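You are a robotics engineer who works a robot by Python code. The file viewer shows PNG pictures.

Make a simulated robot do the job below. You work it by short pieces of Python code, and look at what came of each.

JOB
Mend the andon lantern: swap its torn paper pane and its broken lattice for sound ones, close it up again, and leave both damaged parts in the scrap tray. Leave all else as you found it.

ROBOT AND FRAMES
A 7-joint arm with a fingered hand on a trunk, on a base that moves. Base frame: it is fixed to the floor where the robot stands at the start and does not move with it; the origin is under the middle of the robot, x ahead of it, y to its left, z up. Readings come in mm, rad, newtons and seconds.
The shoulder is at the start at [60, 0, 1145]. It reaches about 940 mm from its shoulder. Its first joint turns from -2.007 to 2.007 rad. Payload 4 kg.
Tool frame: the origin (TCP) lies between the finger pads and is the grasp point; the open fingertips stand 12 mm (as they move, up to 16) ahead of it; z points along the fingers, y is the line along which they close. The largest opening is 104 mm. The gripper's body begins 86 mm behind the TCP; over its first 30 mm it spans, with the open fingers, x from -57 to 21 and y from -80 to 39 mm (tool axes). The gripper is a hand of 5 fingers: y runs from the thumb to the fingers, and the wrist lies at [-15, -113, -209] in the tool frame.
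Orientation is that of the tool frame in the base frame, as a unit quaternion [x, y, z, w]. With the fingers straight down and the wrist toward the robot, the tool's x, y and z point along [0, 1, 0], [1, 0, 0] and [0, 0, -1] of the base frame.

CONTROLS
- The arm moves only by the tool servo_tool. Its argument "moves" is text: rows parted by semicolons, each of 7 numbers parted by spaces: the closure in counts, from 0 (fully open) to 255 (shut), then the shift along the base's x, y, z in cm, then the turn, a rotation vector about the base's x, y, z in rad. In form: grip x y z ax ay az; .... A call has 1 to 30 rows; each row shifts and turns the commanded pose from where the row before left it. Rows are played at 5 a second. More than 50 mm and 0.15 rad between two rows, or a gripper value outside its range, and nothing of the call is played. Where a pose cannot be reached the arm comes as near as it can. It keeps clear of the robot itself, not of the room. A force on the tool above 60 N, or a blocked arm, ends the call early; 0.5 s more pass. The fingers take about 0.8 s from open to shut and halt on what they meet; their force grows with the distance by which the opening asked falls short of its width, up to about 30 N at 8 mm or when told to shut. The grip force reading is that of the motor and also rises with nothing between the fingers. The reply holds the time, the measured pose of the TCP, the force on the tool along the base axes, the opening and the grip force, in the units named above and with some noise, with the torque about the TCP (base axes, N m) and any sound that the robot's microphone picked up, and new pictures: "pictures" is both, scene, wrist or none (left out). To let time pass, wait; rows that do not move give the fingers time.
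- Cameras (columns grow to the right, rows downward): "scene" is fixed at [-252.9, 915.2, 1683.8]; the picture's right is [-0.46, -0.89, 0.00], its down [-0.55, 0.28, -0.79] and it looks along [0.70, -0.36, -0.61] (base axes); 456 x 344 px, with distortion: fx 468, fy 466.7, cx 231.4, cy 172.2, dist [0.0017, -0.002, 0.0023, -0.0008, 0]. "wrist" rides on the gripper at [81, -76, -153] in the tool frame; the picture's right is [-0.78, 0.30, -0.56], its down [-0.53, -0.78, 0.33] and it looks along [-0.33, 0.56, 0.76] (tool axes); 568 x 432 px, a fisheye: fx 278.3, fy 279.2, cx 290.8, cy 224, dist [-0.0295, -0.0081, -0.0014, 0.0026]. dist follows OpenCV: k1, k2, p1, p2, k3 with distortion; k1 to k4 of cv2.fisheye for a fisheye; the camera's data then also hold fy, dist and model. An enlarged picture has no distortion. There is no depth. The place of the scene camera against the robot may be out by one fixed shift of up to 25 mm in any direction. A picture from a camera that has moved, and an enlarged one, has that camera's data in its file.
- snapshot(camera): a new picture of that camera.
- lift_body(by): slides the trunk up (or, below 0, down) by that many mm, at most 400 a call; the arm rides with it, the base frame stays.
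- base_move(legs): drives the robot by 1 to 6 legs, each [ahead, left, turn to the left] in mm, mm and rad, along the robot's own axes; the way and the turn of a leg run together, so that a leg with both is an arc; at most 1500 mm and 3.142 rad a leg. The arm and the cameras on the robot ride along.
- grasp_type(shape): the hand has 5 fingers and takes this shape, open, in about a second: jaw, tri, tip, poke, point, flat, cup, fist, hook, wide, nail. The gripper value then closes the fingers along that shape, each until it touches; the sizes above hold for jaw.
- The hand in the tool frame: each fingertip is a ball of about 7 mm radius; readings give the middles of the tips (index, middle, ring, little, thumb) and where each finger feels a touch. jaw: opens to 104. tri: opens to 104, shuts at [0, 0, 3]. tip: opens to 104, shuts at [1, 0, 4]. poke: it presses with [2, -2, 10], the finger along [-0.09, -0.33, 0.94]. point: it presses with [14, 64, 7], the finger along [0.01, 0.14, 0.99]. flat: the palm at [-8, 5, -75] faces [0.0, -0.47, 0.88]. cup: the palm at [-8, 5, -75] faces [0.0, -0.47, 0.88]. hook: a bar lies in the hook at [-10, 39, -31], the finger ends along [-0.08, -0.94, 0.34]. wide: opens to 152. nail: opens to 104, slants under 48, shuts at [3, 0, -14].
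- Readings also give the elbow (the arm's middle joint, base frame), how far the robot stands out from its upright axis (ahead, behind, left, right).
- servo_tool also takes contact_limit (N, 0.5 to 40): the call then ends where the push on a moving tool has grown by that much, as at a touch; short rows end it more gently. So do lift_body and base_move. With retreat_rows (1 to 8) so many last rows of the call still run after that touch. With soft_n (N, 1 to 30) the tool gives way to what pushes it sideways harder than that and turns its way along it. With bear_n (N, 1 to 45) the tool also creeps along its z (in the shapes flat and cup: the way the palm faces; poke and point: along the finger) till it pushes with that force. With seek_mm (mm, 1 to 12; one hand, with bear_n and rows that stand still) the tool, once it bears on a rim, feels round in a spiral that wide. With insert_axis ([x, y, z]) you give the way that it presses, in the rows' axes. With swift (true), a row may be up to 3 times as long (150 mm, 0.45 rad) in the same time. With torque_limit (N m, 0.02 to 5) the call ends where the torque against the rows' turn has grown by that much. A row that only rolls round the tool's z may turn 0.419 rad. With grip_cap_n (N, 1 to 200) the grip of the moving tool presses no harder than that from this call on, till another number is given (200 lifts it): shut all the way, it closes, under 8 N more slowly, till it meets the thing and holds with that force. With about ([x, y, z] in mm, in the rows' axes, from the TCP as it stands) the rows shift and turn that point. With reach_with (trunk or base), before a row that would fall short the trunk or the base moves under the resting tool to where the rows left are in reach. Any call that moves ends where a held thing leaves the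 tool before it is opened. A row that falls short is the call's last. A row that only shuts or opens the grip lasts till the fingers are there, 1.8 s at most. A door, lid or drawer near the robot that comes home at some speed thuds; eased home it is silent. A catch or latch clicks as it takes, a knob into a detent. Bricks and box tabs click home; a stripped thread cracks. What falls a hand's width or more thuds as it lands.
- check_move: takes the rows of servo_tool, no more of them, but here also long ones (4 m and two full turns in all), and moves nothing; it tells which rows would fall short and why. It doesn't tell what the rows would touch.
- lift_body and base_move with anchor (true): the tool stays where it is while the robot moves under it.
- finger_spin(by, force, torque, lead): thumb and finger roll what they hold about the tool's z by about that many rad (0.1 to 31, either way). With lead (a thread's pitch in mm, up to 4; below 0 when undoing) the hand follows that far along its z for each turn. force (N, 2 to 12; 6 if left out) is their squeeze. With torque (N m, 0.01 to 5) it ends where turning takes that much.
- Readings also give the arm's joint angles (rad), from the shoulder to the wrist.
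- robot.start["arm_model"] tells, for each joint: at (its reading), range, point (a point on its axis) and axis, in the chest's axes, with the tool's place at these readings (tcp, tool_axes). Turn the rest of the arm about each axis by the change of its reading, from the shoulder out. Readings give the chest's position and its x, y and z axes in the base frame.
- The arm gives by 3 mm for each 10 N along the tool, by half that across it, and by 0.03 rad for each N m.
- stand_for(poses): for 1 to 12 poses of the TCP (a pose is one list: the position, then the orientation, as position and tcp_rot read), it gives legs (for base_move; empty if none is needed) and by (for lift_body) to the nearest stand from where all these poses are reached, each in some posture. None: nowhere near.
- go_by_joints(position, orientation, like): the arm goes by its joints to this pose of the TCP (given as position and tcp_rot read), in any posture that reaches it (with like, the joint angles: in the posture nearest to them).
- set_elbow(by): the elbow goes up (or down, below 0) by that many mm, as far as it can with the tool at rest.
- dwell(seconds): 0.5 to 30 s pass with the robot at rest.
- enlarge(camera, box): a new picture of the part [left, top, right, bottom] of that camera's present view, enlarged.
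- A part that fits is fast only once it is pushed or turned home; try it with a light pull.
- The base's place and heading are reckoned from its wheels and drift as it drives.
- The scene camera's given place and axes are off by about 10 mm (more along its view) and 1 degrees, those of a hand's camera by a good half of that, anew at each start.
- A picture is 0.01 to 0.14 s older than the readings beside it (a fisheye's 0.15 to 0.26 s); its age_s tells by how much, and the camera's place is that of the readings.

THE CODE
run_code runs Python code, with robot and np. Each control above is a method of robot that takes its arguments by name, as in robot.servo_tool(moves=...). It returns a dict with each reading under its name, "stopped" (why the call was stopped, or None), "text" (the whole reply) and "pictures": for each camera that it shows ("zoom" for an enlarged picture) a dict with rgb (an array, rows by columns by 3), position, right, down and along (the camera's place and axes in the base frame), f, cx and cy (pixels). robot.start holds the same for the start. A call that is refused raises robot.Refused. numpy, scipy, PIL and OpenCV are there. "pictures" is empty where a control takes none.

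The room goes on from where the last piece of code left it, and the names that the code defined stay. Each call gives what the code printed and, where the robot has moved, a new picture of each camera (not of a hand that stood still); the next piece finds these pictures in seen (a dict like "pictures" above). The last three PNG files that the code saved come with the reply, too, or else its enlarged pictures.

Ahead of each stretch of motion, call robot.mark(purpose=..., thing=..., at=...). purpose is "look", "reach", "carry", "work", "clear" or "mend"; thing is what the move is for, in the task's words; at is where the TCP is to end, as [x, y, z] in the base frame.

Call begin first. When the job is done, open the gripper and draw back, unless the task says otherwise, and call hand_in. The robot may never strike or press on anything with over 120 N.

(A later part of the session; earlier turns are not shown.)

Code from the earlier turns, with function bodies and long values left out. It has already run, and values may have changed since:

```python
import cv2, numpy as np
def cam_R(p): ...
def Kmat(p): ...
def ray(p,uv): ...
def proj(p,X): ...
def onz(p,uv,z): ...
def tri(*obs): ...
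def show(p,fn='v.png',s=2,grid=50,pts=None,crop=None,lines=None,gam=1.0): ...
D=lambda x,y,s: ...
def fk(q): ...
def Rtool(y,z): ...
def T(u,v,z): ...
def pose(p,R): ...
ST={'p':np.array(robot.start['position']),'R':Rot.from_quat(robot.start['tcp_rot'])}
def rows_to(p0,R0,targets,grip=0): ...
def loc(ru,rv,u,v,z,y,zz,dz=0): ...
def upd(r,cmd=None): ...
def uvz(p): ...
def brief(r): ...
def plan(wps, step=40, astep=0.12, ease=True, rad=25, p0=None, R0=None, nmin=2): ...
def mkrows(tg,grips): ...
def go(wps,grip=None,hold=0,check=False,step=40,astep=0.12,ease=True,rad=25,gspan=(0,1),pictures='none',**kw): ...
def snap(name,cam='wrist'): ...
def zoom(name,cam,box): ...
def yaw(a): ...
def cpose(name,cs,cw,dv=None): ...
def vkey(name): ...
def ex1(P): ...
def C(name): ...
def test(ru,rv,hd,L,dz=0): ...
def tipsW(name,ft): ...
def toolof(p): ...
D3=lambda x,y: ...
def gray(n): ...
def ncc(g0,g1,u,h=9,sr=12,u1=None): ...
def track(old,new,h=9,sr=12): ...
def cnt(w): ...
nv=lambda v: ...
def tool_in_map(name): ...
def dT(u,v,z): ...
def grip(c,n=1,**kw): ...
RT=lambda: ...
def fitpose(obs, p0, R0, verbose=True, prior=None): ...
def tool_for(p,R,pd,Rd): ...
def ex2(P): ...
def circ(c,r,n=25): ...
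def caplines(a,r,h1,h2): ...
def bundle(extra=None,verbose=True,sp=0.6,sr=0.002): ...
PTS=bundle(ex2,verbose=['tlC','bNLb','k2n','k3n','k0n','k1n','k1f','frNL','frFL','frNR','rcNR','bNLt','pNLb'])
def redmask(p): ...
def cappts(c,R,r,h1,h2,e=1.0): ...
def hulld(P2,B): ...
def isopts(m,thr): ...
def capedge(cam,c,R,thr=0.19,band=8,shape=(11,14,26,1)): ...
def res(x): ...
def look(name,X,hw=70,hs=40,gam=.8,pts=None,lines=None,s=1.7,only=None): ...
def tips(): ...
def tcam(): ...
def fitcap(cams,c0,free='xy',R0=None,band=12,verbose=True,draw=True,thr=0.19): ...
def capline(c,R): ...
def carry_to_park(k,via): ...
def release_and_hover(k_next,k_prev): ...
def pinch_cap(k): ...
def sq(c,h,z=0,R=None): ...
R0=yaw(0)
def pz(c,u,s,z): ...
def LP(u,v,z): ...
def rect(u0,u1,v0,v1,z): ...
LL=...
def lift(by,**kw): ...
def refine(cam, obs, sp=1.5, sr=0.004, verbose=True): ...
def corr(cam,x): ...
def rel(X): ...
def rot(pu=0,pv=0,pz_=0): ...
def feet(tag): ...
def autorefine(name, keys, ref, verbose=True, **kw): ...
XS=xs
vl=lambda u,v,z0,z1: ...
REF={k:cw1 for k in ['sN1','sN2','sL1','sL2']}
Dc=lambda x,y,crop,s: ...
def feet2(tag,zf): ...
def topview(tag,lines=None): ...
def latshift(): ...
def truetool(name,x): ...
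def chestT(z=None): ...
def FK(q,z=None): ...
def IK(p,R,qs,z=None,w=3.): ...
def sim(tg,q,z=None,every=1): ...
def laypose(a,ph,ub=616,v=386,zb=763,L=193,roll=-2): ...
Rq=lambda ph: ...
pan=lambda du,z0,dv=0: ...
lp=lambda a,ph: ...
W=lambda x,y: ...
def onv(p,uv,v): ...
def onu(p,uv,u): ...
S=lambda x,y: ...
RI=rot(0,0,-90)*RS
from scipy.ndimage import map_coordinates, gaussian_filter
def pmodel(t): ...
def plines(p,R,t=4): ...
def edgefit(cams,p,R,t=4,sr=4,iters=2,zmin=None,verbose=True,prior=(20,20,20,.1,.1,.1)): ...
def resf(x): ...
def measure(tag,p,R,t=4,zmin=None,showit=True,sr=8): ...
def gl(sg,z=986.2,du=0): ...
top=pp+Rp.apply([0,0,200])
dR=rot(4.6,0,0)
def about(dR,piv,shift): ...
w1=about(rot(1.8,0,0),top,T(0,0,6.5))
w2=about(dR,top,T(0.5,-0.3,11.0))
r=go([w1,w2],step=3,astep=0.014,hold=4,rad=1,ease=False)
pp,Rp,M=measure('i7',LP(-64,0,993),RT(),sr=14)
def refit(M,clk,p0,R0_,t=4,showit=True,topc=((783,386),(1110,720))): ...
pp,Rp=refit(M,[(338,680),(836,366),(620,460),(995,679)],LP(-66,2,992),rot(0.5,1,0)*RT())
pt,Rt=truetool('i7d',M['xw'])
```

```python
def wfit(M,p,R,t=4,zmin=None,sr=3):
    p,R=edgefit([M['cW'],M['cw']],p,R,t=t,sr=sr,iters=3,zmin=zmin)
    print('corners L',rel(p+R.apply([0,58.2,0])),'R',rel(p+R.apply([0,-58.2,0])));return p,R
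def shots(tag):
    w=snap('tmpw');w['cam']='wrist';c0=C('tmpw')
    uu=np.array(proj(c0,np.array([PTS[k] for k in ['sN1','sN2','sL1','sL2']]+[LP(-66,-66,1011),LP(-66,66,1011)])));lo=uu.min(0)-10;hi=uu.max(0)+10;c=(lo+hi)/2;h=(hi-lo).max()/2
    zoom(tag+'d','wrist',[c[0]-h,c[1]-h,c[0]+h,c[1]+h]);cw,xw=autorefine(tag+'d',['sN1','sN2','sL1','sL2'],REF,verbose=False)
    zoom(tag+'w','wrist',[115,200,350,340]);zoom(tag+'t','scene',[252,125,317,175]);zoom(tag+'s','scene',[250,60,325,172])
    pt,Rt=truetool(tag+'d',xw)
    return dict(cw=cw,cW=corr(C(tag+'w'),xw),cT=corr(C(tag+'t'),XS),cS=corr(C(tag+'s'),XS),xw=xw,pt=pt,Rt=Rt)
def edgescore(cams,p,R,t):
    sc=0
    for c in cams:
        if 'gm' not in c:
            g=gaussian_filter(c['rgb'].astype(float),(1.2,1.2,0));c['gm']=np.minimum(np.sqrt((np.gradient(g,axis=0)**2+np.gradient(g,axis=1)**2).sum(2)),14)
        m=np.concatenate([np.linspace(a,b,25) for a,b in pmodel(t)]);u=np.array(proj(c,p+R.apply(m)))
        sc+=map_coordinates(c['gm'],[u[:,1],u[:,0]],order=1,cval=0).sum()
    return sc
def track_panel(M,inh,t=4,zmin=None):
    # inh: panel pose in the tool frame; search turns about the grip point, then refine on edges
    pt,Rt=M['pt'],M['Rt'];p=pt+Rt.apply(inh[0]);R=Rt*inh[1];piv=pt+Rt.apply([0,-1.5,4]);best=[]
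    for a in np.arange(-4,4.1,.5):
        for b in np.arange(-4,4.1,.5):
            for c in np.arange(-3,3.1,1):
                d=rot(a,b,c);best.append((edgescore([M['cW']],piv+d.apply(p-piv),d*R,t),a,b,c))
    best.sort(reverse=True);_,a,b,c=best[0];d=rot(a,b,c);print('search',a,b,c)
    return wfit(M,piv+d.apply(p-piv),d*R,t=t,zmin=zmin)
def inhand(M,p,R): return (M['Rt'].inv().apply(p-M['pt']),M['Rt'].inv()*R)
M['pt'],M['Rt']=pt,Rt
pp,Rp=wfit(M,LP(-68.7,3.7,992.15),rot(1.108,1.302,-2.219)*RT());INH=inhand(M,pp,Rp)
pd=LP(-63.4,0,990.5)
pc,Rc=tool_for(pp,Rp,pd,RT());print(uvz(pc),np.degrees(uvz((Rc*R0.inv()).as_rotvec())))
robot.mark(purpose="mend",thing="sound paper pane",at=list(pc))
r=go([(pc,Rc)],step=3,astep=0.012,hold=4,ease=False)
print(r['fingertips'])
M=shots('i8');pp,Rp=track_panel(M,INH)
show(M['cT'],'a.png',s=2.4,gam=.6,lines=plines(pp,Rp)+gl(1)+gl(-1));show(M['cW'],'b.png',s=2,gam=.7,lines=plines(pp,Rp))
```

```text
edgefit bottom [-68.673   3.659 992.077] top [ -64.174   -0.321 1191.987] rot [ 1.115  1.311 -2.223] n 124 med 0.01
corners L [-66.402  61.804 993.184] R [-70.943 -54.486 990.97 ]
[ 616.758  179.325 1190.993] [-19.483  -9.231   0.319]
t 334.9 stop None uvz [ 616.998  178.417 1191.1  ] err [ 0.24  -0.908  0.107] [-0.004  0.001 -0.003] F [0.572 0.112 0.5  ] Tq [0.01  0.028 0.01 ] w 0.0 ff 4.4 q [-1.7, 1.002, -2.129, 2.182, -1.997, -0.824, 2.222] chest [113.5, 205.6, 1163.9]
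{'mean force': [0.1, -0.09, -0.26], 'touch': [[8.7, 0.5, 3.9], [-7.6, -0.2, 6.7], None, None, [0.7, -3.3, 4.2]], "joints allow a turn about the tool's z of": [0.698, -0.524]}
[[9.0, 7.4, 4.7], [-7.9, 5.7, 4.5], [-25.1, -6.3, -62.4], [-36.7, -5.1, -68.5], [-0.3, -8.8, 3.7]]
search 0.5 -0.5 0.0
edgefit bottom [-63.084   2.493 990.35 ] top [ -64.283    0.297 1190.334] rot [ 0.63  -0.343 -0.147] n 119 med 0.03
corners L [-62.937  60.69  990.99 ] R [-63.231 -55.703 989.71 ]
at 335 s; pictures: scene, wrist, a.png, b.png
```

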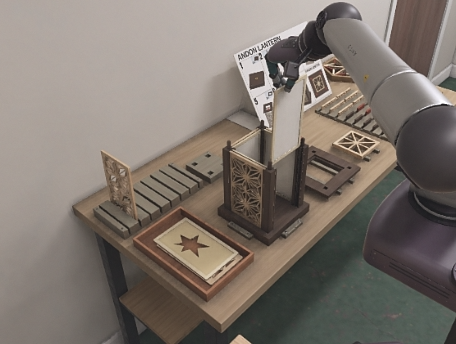

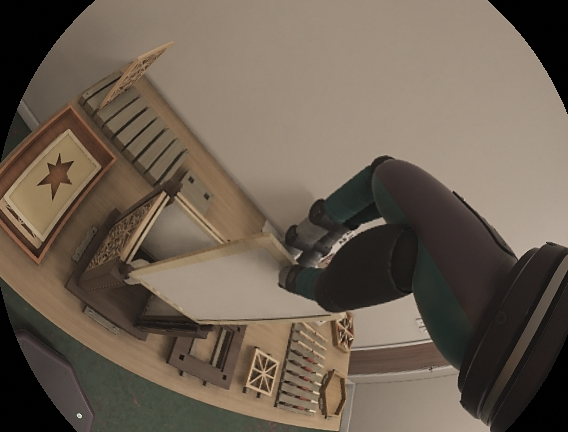

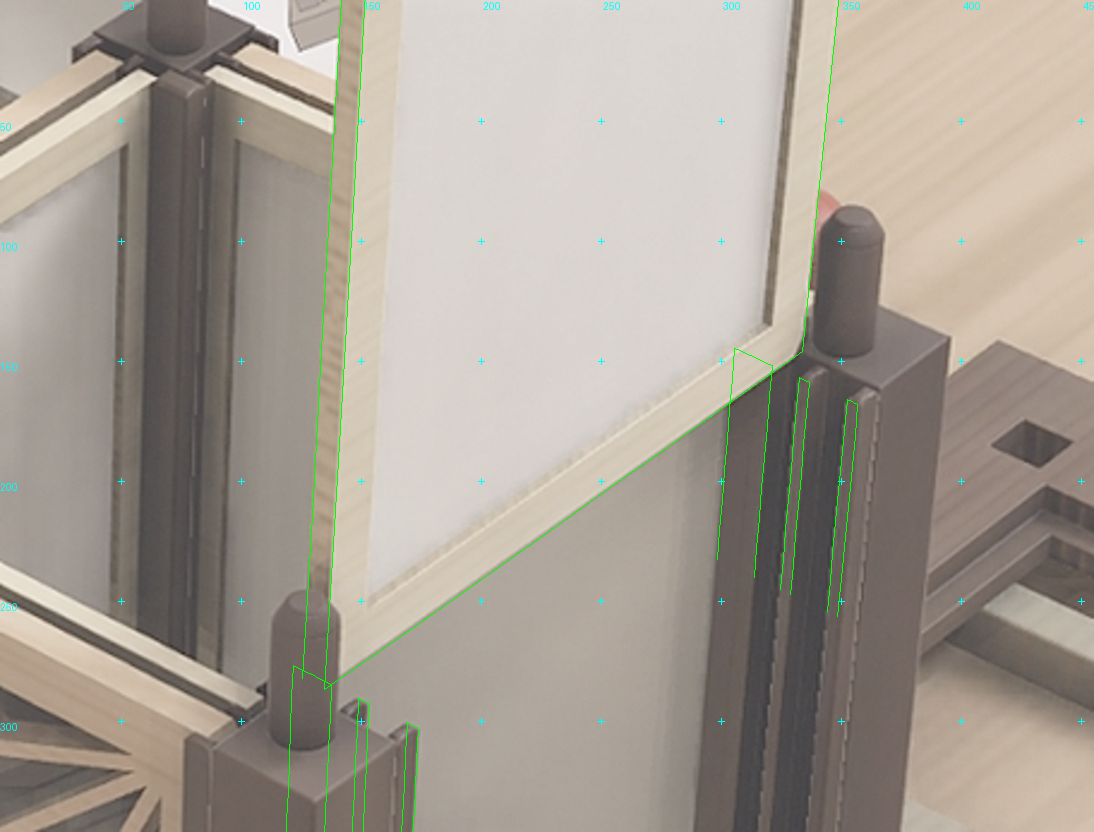

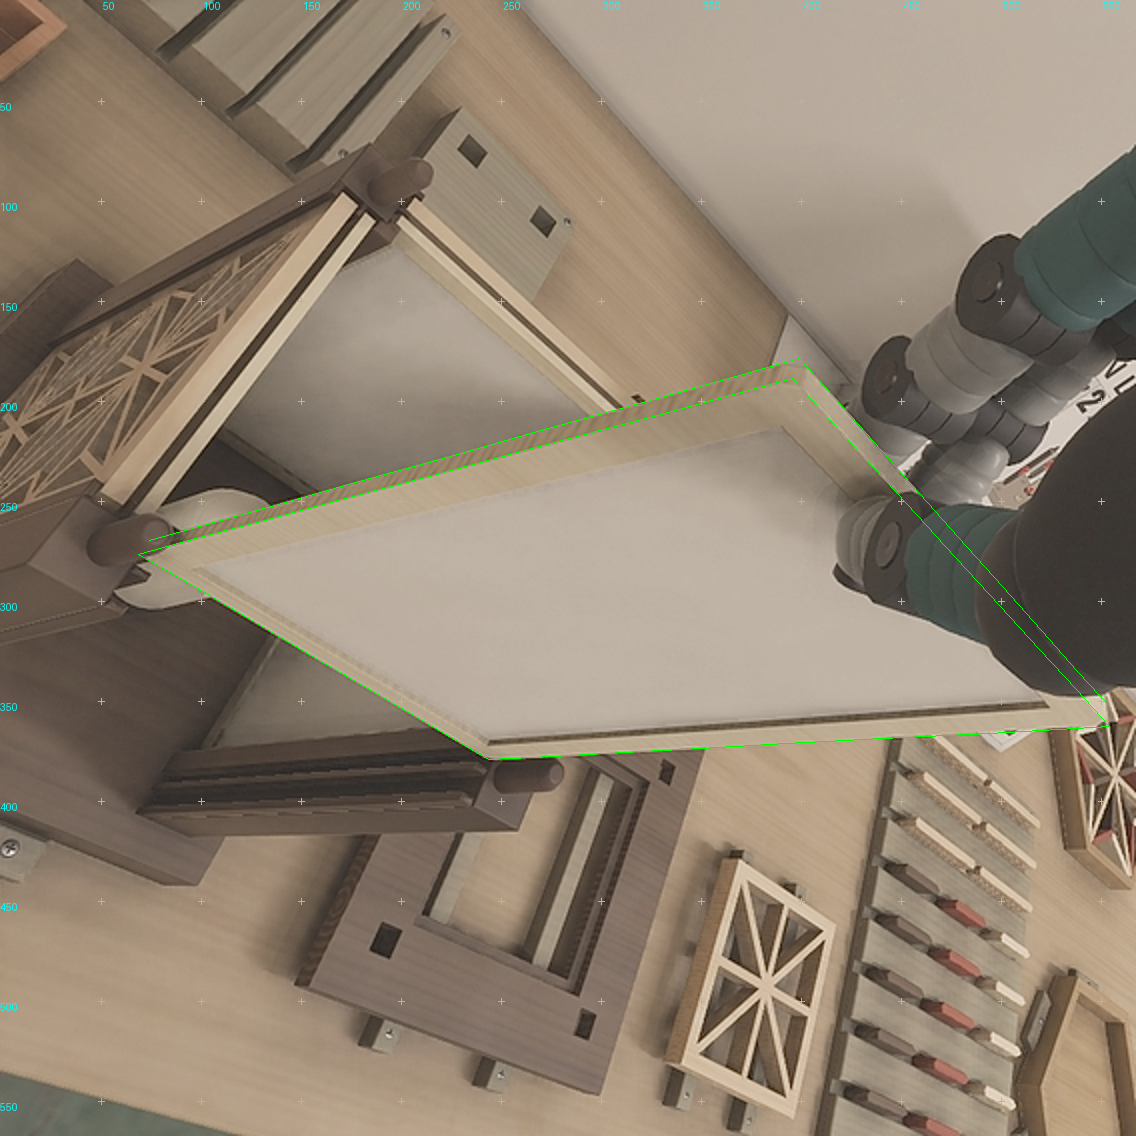

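```python
INH=inhand(M,pp,Rp)
pd=LP(-63.4,-0.2,989.8)
pc,Rc=tool_for(pp,Rp,pd,rot(-0.1,-0.3,0)*RT());print(uvz(pc-ST['cp']),np.degrees(uvz((Rc*ST['cR'].inv()).as_rotvec())))
r=go([(pc,Rc)],step=3,astep=0.012,hold=4,ease=False)
M=shots('i9');pp,Rp=track_panel(M,INH)
show(M['cT'],'a.png',s=2.4,gam=.6,lines=plines(pp,Rp)+gl(1)+gl(-1))
```

```text
[-0.229 -0.137 -0.867] [-0.73   0.043  0.145]
t 336.2 stop None uvz [ 616.569  178.997 1190.6  ] err [ 0.04  -0.191  0.474] [ 0.003 -0.004 -0.004] F [-0.316  0.008 -0.7  ] Tq [0.01  0.028 0.01 ] w 0.0 ff 4.2 q [-1.702, 1.007, -2.128, 2.183, -1.991, -0.815, 2.218] chest [113.4, 205.6, 1163.9]
{'mean force': [0.44, -0.07, -0.16], 'touch': [[8.5, 0.2, 3.9], [-9.0, 0.1, 4.8], None, None, [1.4, -2.7, 3.4]], "joints allow a turn about the tool's z of": [0.698, -0.524]}
search 0.5 0.0 0.0
edgefit bottom [-62.033   2.655 990.726] top [ -63.537   -0.083 1190.702] rot [ 0.785 -0.43  -0.107] n 119 med 0.02
corners L [-61.928  60.85  991.524] R [-62.139 -55.539 989.929]
at 336 s; pictures: scene, wrist, a.png
```

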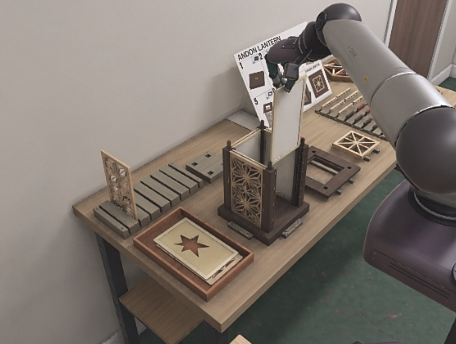

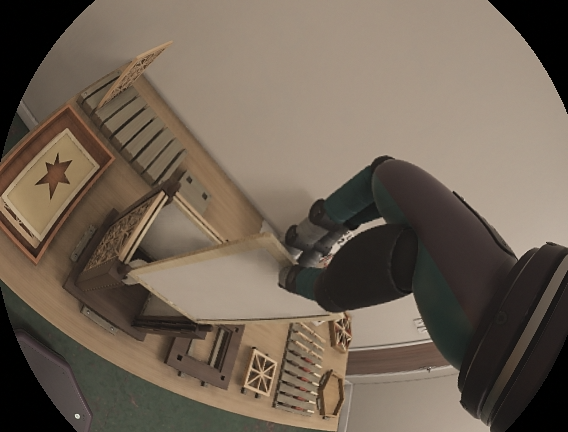

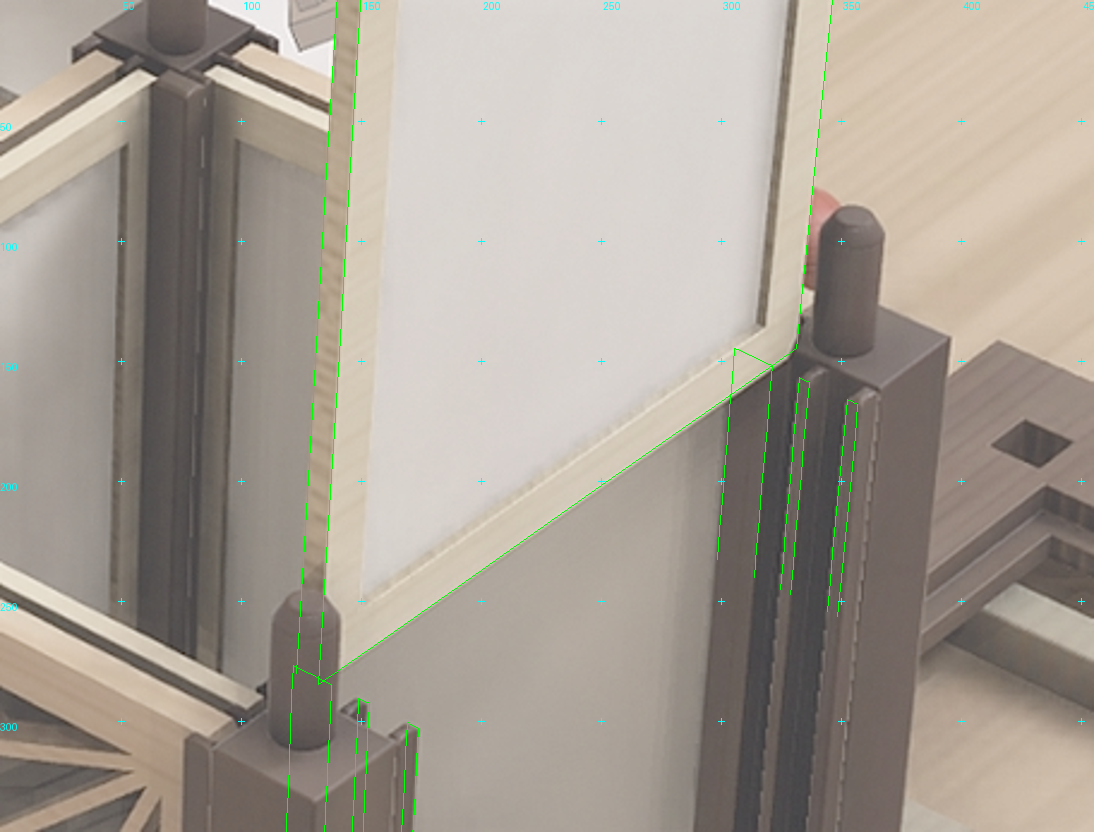

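```python
def hist(tag,p,R):
    cw,xw=autorefine(tag+'d',['sN1','sN2','sL1','sL2'],REF,verbose=False);pt,Rt=truetool(tag+'d',xw)
    rel_=Rt.inv()*R
    print(tag,'tool',rel(pt),np.degrees(uvz((Rt*R0.inv()).as_rotvec())),'inhand',np.degrees((rel_*(RI.inv()*RT()).inv()).as_rotvec()),'grip in pane',R.inv().apply(pt+Rt.apply([0,-1.5,4])-p))
hist('i3',LP(-87.438,13.968,1017.871),rot(4.769,6.882,0.53)*RT())
hist('i5',LP(-64.531,0.442,991.066),rot(-0.076,0.027,0.142)*RT())
hist('i6',LP(-69.16,-15.643,983.317),rot(-4.731,1.352,-2.84)*RT())
hist('i7',LP(-68.673,3.659,992.077),rot(1.115,1.311,-2.223)*RT())
hist('i8',LP(-63.084,2.493,990.35),rot(0.63,-0.343,-0.147)*RT())
hist('i9',pp,Rp)
zoom('i9x','wrist',[260,215,330,285]);show(corr(C('i9x'),M['xw']),'a.png',s=1.8,gam=.7,lines=plines(pp,Rp))
zoom('i9y','wrist',[115,250,155,290]);show(corr(C('i9y'),M['xw']),'b.png',s=1.5,gam=.5,grid=0)
```

```text
i3 tool [ -62.009   21.804 1216.894] [-17.969  -0.066   0.246] inhand [ 6.476  4.753 -2.393] grip in pane [  0.567  22.771 195.468]
i5 tool [ -63.146   25.153 1190.674] [-23.416  -7.686  -1.405] inhand [ 7.296  5.378 -2.72 ] grip in pane [  0.364  22.854 195.8  ]
i6 tool [ -61.512   24.376 1179.988] [-23.406  -7.74   -1.363] inhand [ 9.535  0.514 -0.667] grip in pane [  0.569  22.559 195.437]
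i7 tool [ -61.831   23.842 1192.187] [-19.128  -7.8    -1.693] inhand [ 9.382  2.112 -1.119] grip in pane [  0.575  22.818 195.828]
i8 tool [ -62.833   24.61  1190.492] [-19.793  -9.142   0.266] inhand [ 8.756  2.443 -0.862] grip in pane [  0.514  22.878 195.956]
i9 tool [ -61.861   23.967 1190.64 ] [-20.176  -9.367   0.235] inhand [ 8.878  2.984 -0.922] grip in pane [  0.762  22.574 195.682]
at 336 s; pictures: a.png, b.png
```

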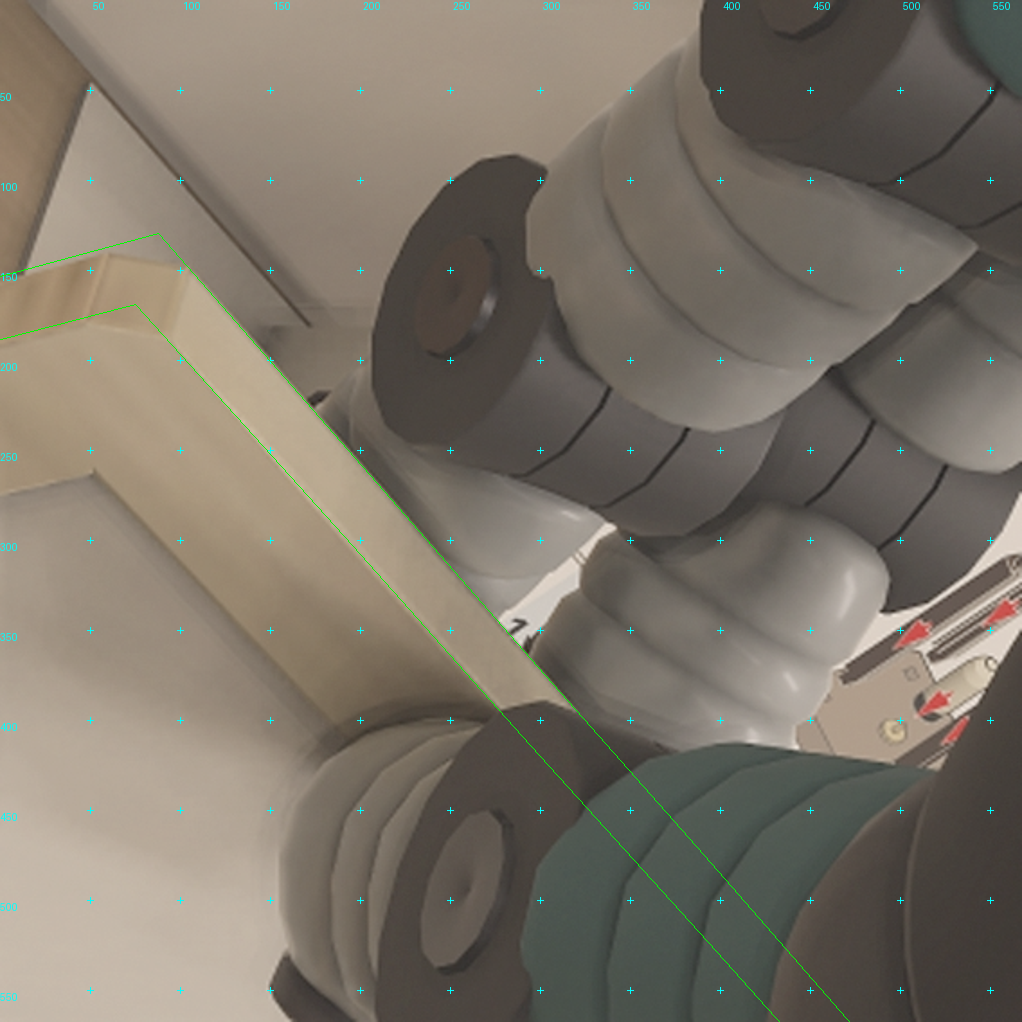

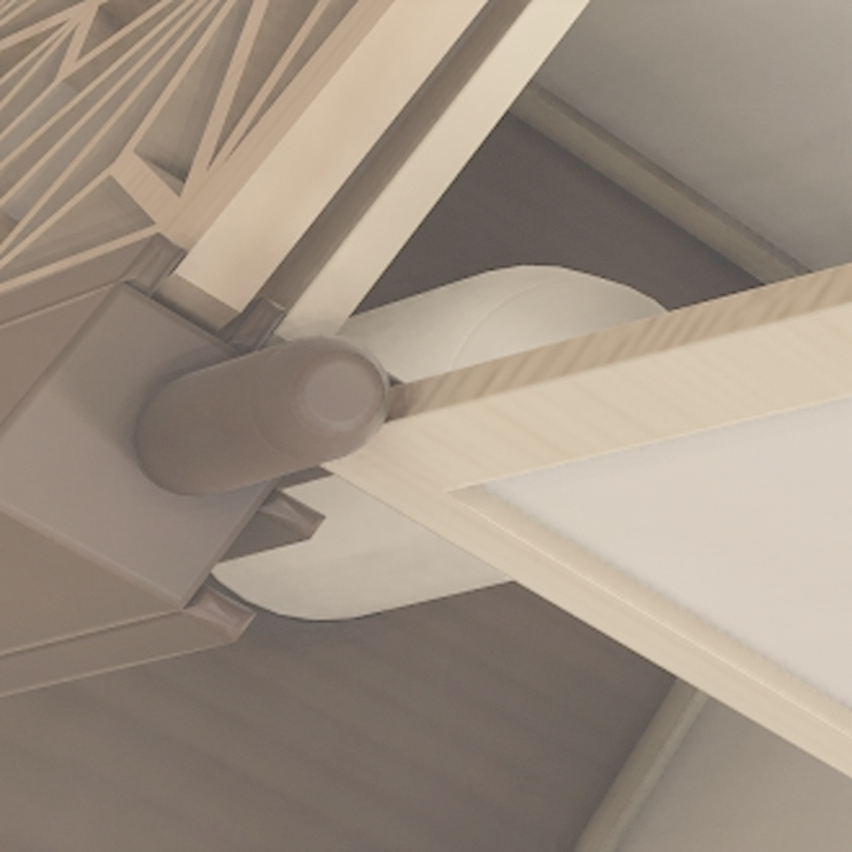

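```python
INH=inhand(M,pp,Rp)
w=about(rot(-1.3,0.2,0),ST['cp'],T(-0.6,0,-0.6))
r=go([w],step=3,astep=0.012,hold=4,ease=False)
M=shots('i10');pp,Rp=track_panel(M,INH);hist('i10',pp,Rp)
show(M['cT'],'a.png',s=2.4,gam=.6,lines=plines(pp,Rp)+gl(1)+gl(-1))
```

```text
t 337.6 stop None uvz [ 615.67   179.747 1191.4  ] err [-0.258  0.559  1.874] [-0.004  0.001 -0.001] F [-0.274  0.418 -0.7  ] Tq [-0.009  0.003 -0.03 ] w 0.0 ff 4.1 q [-1.71, 1.014, -2.126, 2.18, -2.016, -0.808, 2.224] chest [113.4, 205.6, 1163.5]
{'mean force': [0.07, -0.2, -0.24], 'touch': [[9.0, -0.2, 4.0], [-7.6, -0.2, 5.5], None, None, [0.1, -2.9, 4.1]], "joints allow a turn about the tool's z of": [0.698, -0.524]}
search 0.5 0.0 0.0
edgefit bottom [-64.268  -1.409 990.668] top [ -63.63     0.3   1190.659] rot [-0.489  0.184  0.269] n 119 med 0.03
corners L [-64.542  56.788 990.171] R [-63.994 -59.606 991.164]
i10 tool [ -62.342   24.634 1190.29 ] [-21.919  -8.907   0.84 ] inhand [ 8.954  3.491 -0.913] grip in pane [  0.541  22.819 195.94 ]
at 338 s; pictures: scene, wrist, a.png
```

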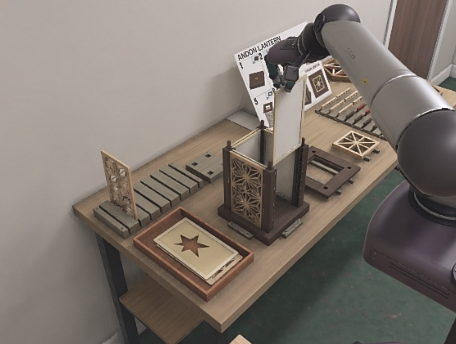

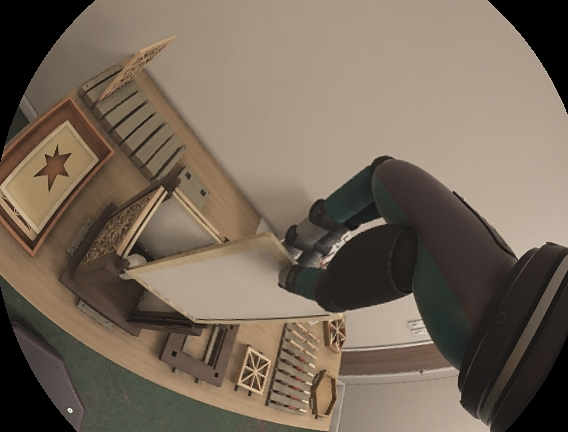

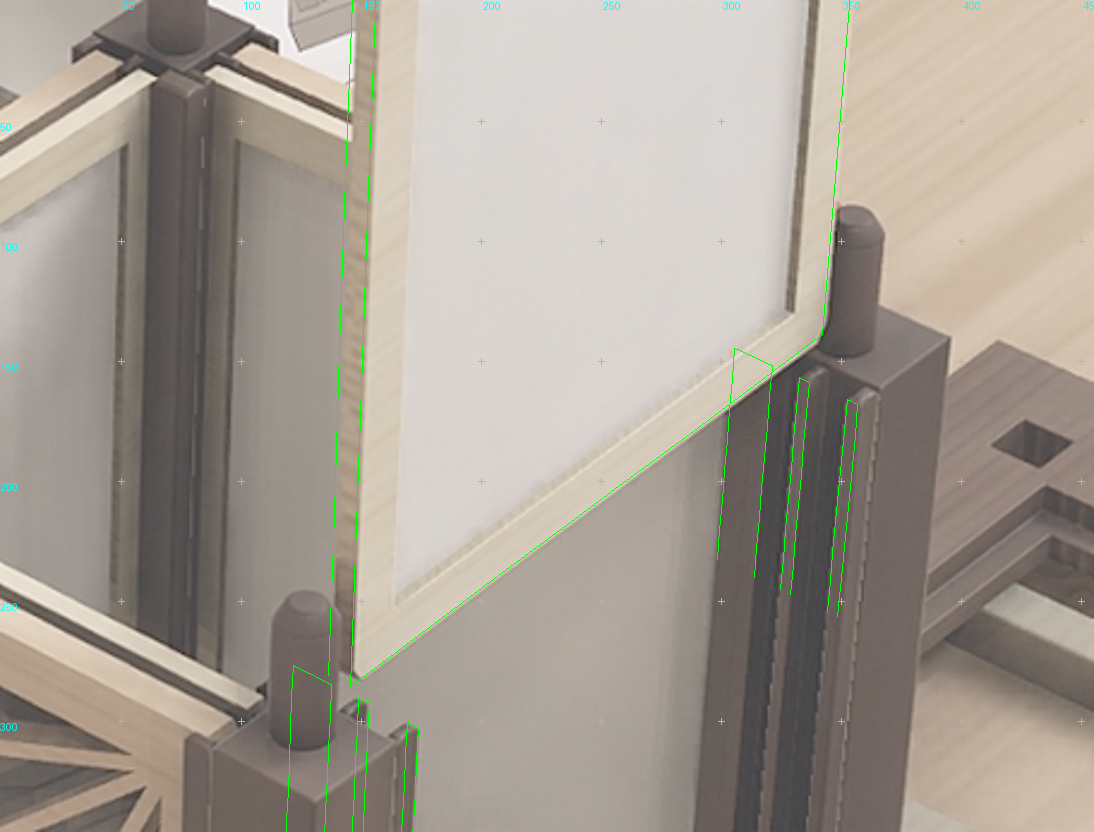

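```python
INH=inhand(M,pp,Rp)
r=go([(dT(0.9,0.6,-0.8),ST['cR'])],step=3,hold=3,ease=False)
M=shots('i11');pp,Rp=track_panel(M,INH);hist('i11',pp,Rp)
show(M['cT'],'a.png',s=2.4,gam=.6,lines=plines(pp,Rp)+gl(1)+gl(-1))
```

```text
t 338.6 stop None uvz [ 617.685  180.615 1189.9  ] err [0.856 0.826 1.174] [-0.004  0.001 -0.001] F [ 0.29   0.214 -0.3  ] Tq [-0.004 -0.041 -0.01 ] w 0.0 ff 3.9 q [-1.707, 1.014, -2.119, 2.18, -2.012, -0.806, 2.224] chest [113.4, 205.6, 1163.5]
{'mean force': [-0.03, -0.14, -0.48], 'touch': [[8.8, 0.7, 3.8], [-8.3, -0.6, 4.5], None, None, [1.2, -3.1, 3.4]], "joints allow a turn about the tool's z of": [0.698, -5.585]}
search 0.0 0.0 0.0
edgefit bottom [-63.245  -0.876 989.18 ] top [ -62.816    0.381 1189.176] rot [-0.36   0.124  0.25 ] n 126 med 0.05
corners L [-63.5    57.322 988.815] R [-62.991 -59.074 989.546]
i11 tool [ -61.542   24.671 1188.87 ] [-21.789  -8.965   0.815] inhand [ 8.959  3.488 -0.899] grip in pane [  0.519  22.775 195.948]
at 339 s; pictures: scene, wrist, a.png
```

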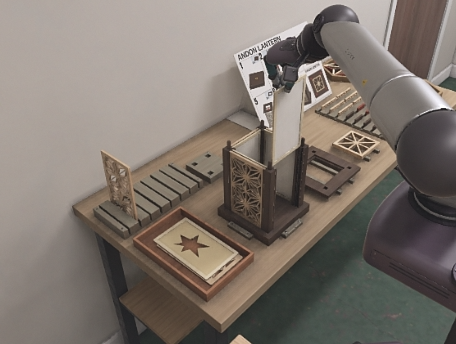

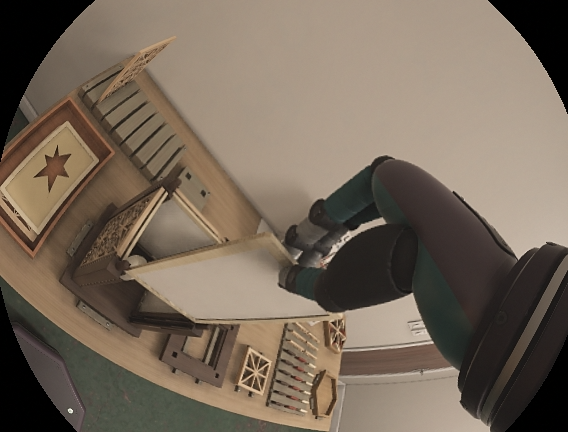

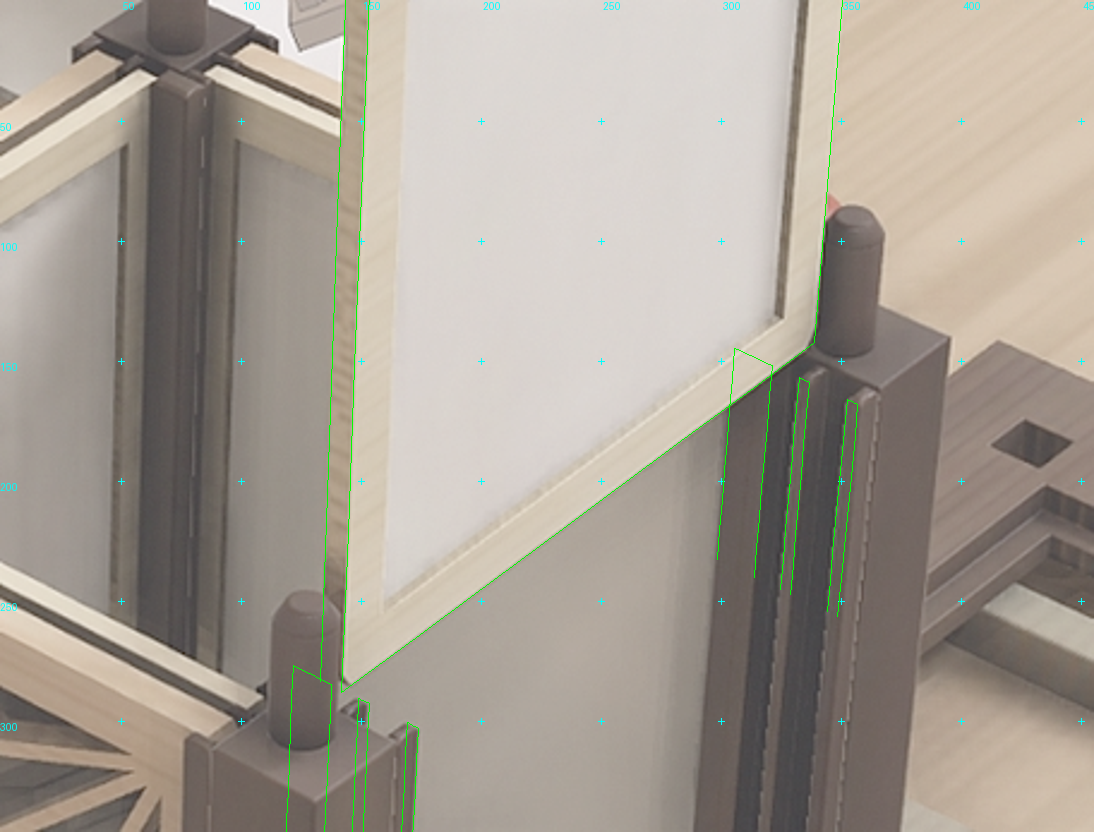

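```python
r=go([(dT(-0.1,0.8,0),ST['cR'])],step=3,hold=3,ease=False)
M=shots('i12');pp,Rp=track_panel(M,INH)
show(M['cT'],'a.png',s=2.4,gam=.6,lines=plines(pp,Rp)+gl(1)+gl(-1))
```

```text
t 339.7 stop None uvz [ 616.102  181.824 1188.3  ] err [-0.627  1.236 -0.426] [-0.004  0.001 -0.001] F [-0.938 -0.831 -1.9  ] Tq [-0.022 -0.003  0.02 ] w 0.0 ff 3.7 q [-1.709, 1.018, -2.117, 2.18, -2.011, -0.806, 2.225] chest [113.4, 205.6, 1163.5]
{'mean force': [0.11, -0.55, 0.17], 'touch': [[9.3, 0.0, 3.5], [-7.8, 0.3, 4.9], None, None, [1.1, -3.6, 4.3]], "joints allow a turn about the tool's z of": [0.698, -5.585]}
search 0.0 0.0 0.0
edgefit bottom [-63.677   0.557 988.611] top [ -63.43     1.828 1188.607] rot [-0.364  0.072  0.28 ] n 125 med 0.12
corners L [-63.962  58.755 988.242] R [-63.393 -57.641 988.981]
at 340 s; pictures: scene, wrist, a.png
```

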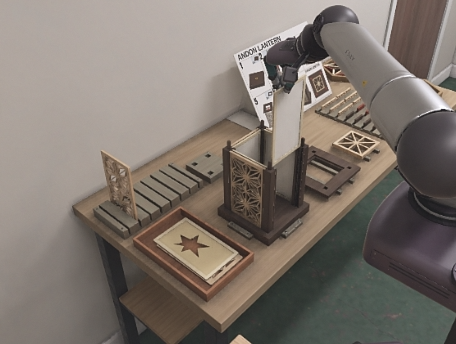

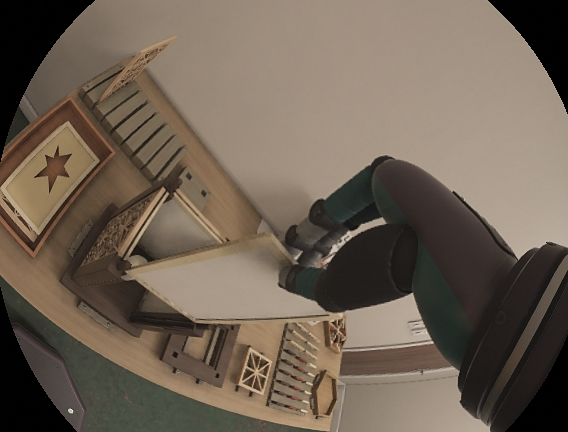

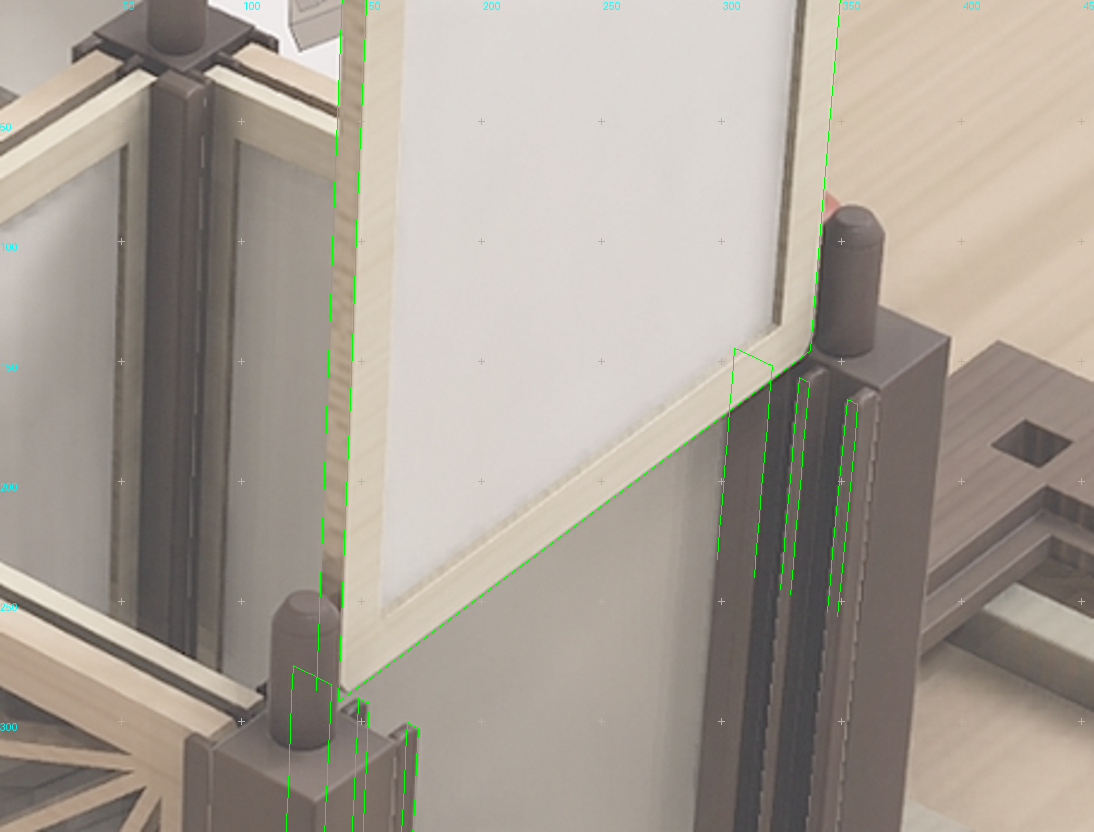

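```python
def ribtop(sg,z=986.2): return [[LP(a,sg*58.8,z),LP(a,sg*54,z),LP(b,sg*54,z),LP(b,sg*58.8,z)] for a,b in [(-68,-66.1),(-77,-75),(-61.1,-59)]]
def closeups(tag,M,p,R,t=4):
    for sg,fn in [(1,'a.png'),(-1,'b.png')]:
        u=proj(C('tmpw'),LP(-66,sg*57,986));zoom(tag+fn[0],'wrist',[u[0]-16,u[1]-16,u[0]+16,u[1]+16])
        show(corr(C(tag+fn[0]),M['xw']),fn,s=1.7,gam=.45,grid=0,lines=ribtop(sg)+plines(p,R,t)+[rect(-77.6,-58.8,sg*58.8,sg*77.6,987.2)])
closeups('i12c',M,pp,Rp)
```

```text
at 340 s; pictures: a.png, b.png
```

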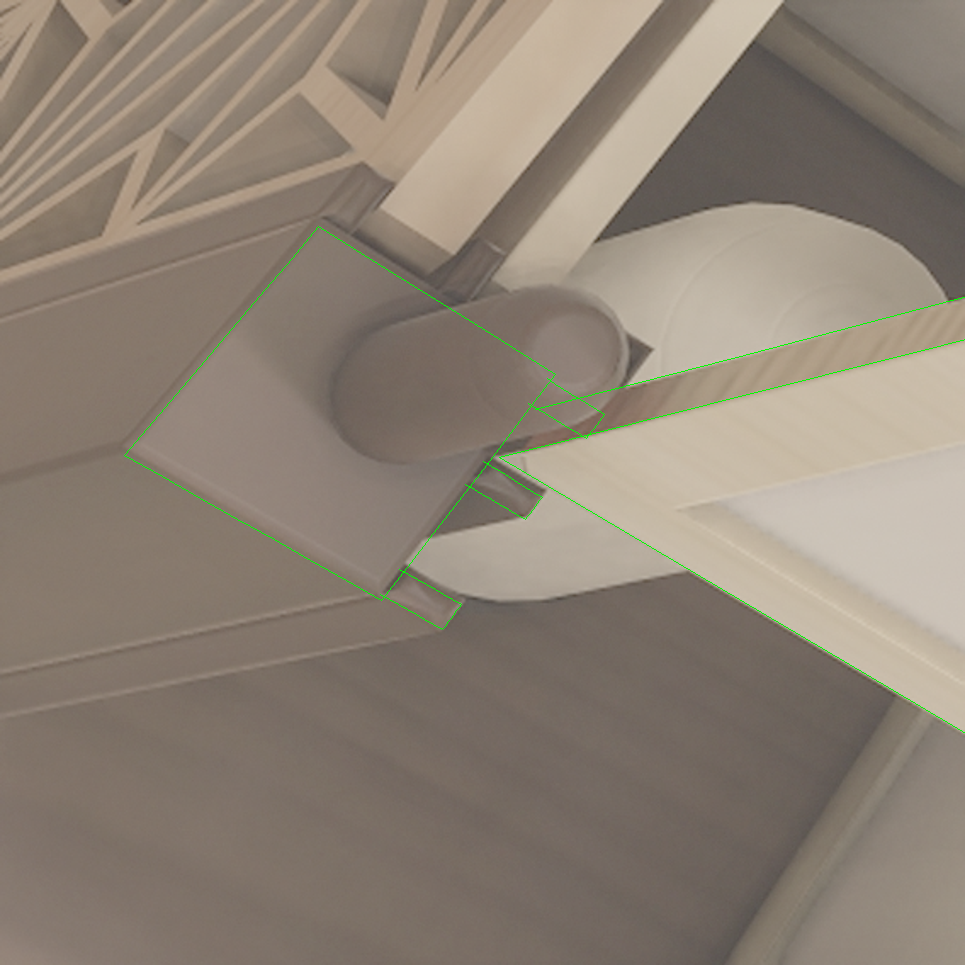

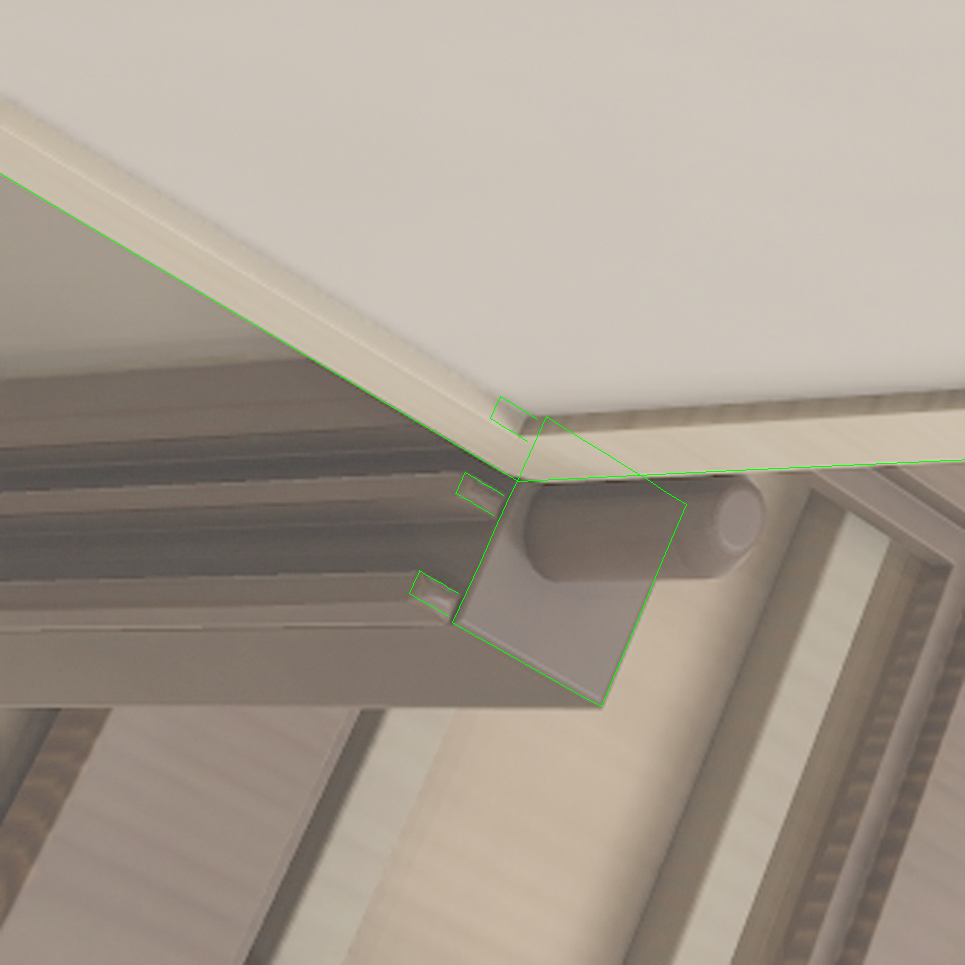

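```python
w=about(rot(0,0,-0.35),LP(-63.4,-58,989),T(0.0,-0.2,0))
r=go([w],step=3,hold=3,ease=False)
M=shots('i13');pp,Rp=track_panel(M,INH)
closeups('i13c',M,pp,Rp)
```

```text
t 340.8 stop None uvz [ 617.633  181.059 1189.8  ] err [0.383 0.678 1.074] [-0.003  0.     0.   ] F [ 1.095 -0.502 -1.1  ] Tq [ 0.    0.   -0.02] w 0.0 ff 3.9 q [-1.703, 1.025, -2.117, 2.176, -2.016, -0.812, 2.239] chest [113.4, 205.6, 1163.5]
{'mean force': [0.27, -0.02, -0.07], 'touch': [[8.8, 0.3, 4.0], [-8.2, 0.1, 5.2], None, None, [0.4, -2.4, 3.8]], "joints allow a turn about the tool's z of": [0.698, -5.585]}
search 0.0 0.0 0.0
edgefit bottom [-63.366   0.029 988.891] top [ -62.843    1.981 1188.881] rot [-0.56   0.149 -0.292] n 123 med 0.01
corners L [-63.07   58.226 988.322] R [-63.662 -58.167 989.46 ]
at 341 s; pictures: scene, wrist, a.png, b.png
```

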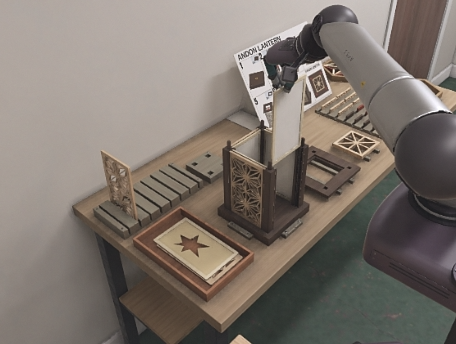

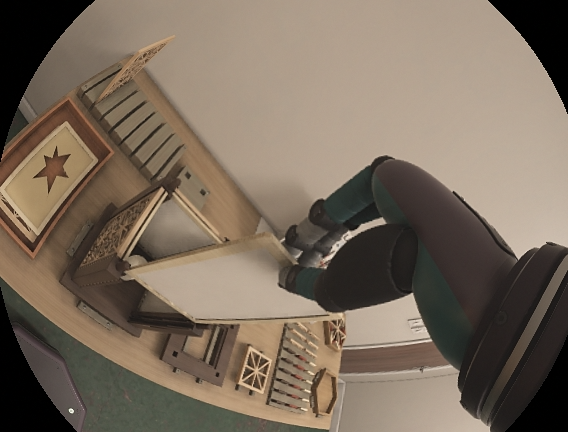

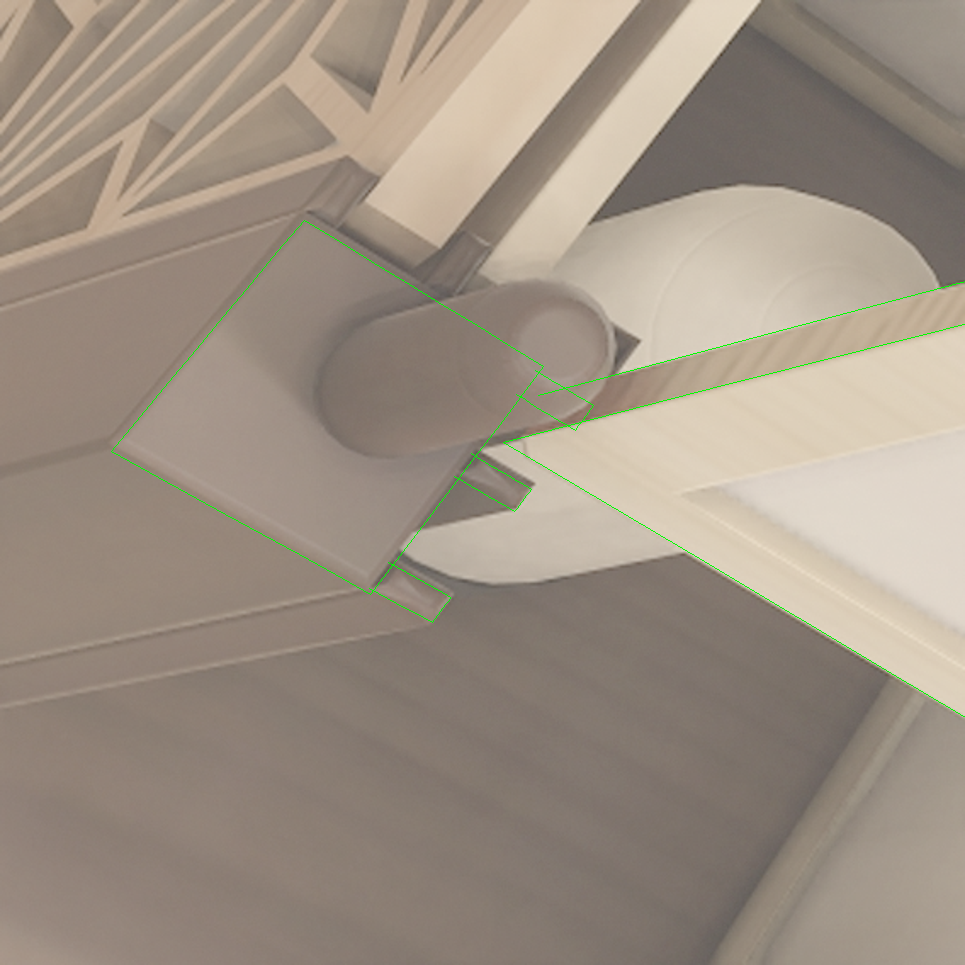

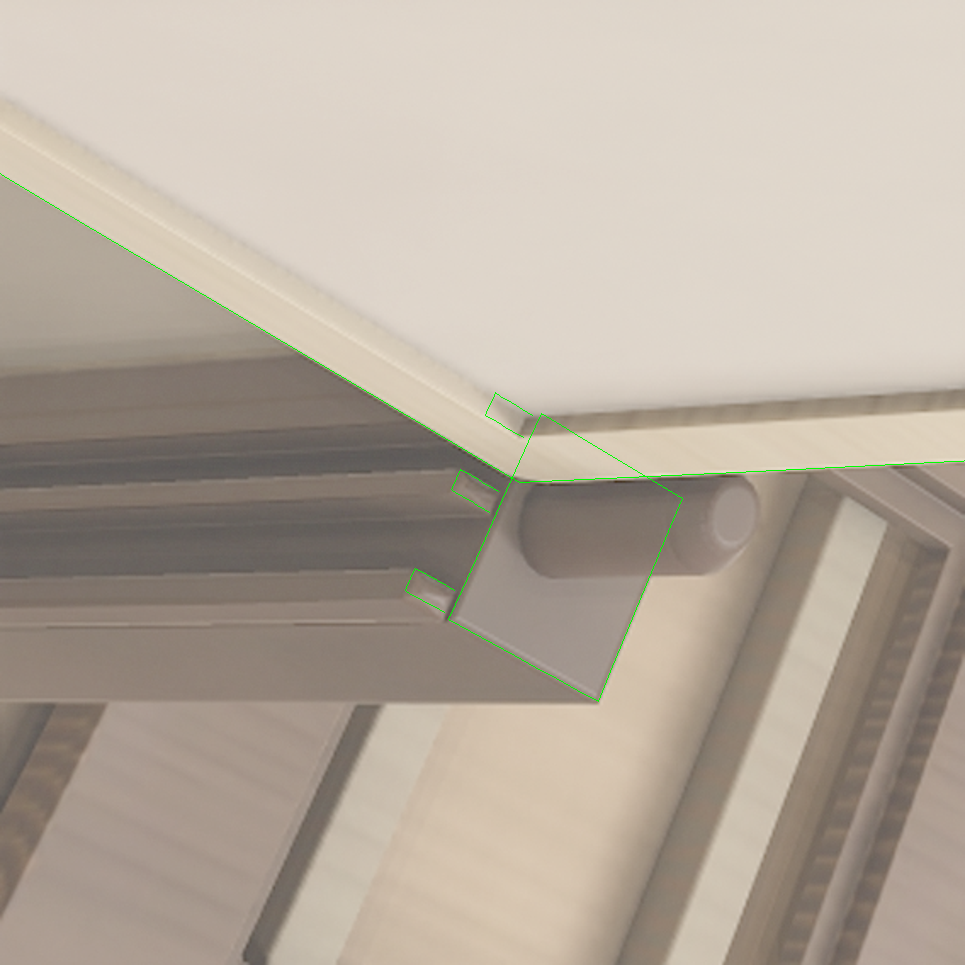

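```python
robot.mark(purpose="carry",thing="sound paper pane",at=list(dT(0,0,-200)))
r=lift(-7,contact_limit=2)
r=robot.dwell(seconds=0.5);upd(r,(ST['cp'],ST['cR']));print(r['mean force'])
M=shots('i14');pp,Rp=track_panel(M,INH,zmin=988)
closeups('i14c',M,pp,Rp)
show(M['cT'],'c.png',s=2.4,gam=.6,lines=plines(pp,Rp)+gl(1)+gl(-1))
```

```text
t 342.1 stop None uvz [ 617.975  180.829 1182.1  ] err [0.725 0.448 0.374] [-0.003  0.     0.   ] F [ 0.136  0.376 -0.2  ] Tq [-0.019  0.007  0.01 ] w 0.0 ff 4.2 q [-1.707, 1.023, -2.108, 2.183, -2.012, -0.799, 2.238] chest [113.2, 205.7, 1159.3]
{'touch': [[9.1, -0.3, 4.4], [-8.2, -0.2, 5.2], None, None, [1.3, -3.0, 4.0]]}
[0.2, -0.04, -0.17]
search 0.0 0.0 0.0
edgefit bottom [-63.536   0.854 982.252] top [ -63.31     2.468 1182.245] rot [-0.463  0.064 -0.287] n 73 med 0.23
corners L [-63.245  59.051 981.782] R [-63.826 -57.343 982.722]
at 343 s; pictures: scene, wrist, a.png, b.png, c.png
```

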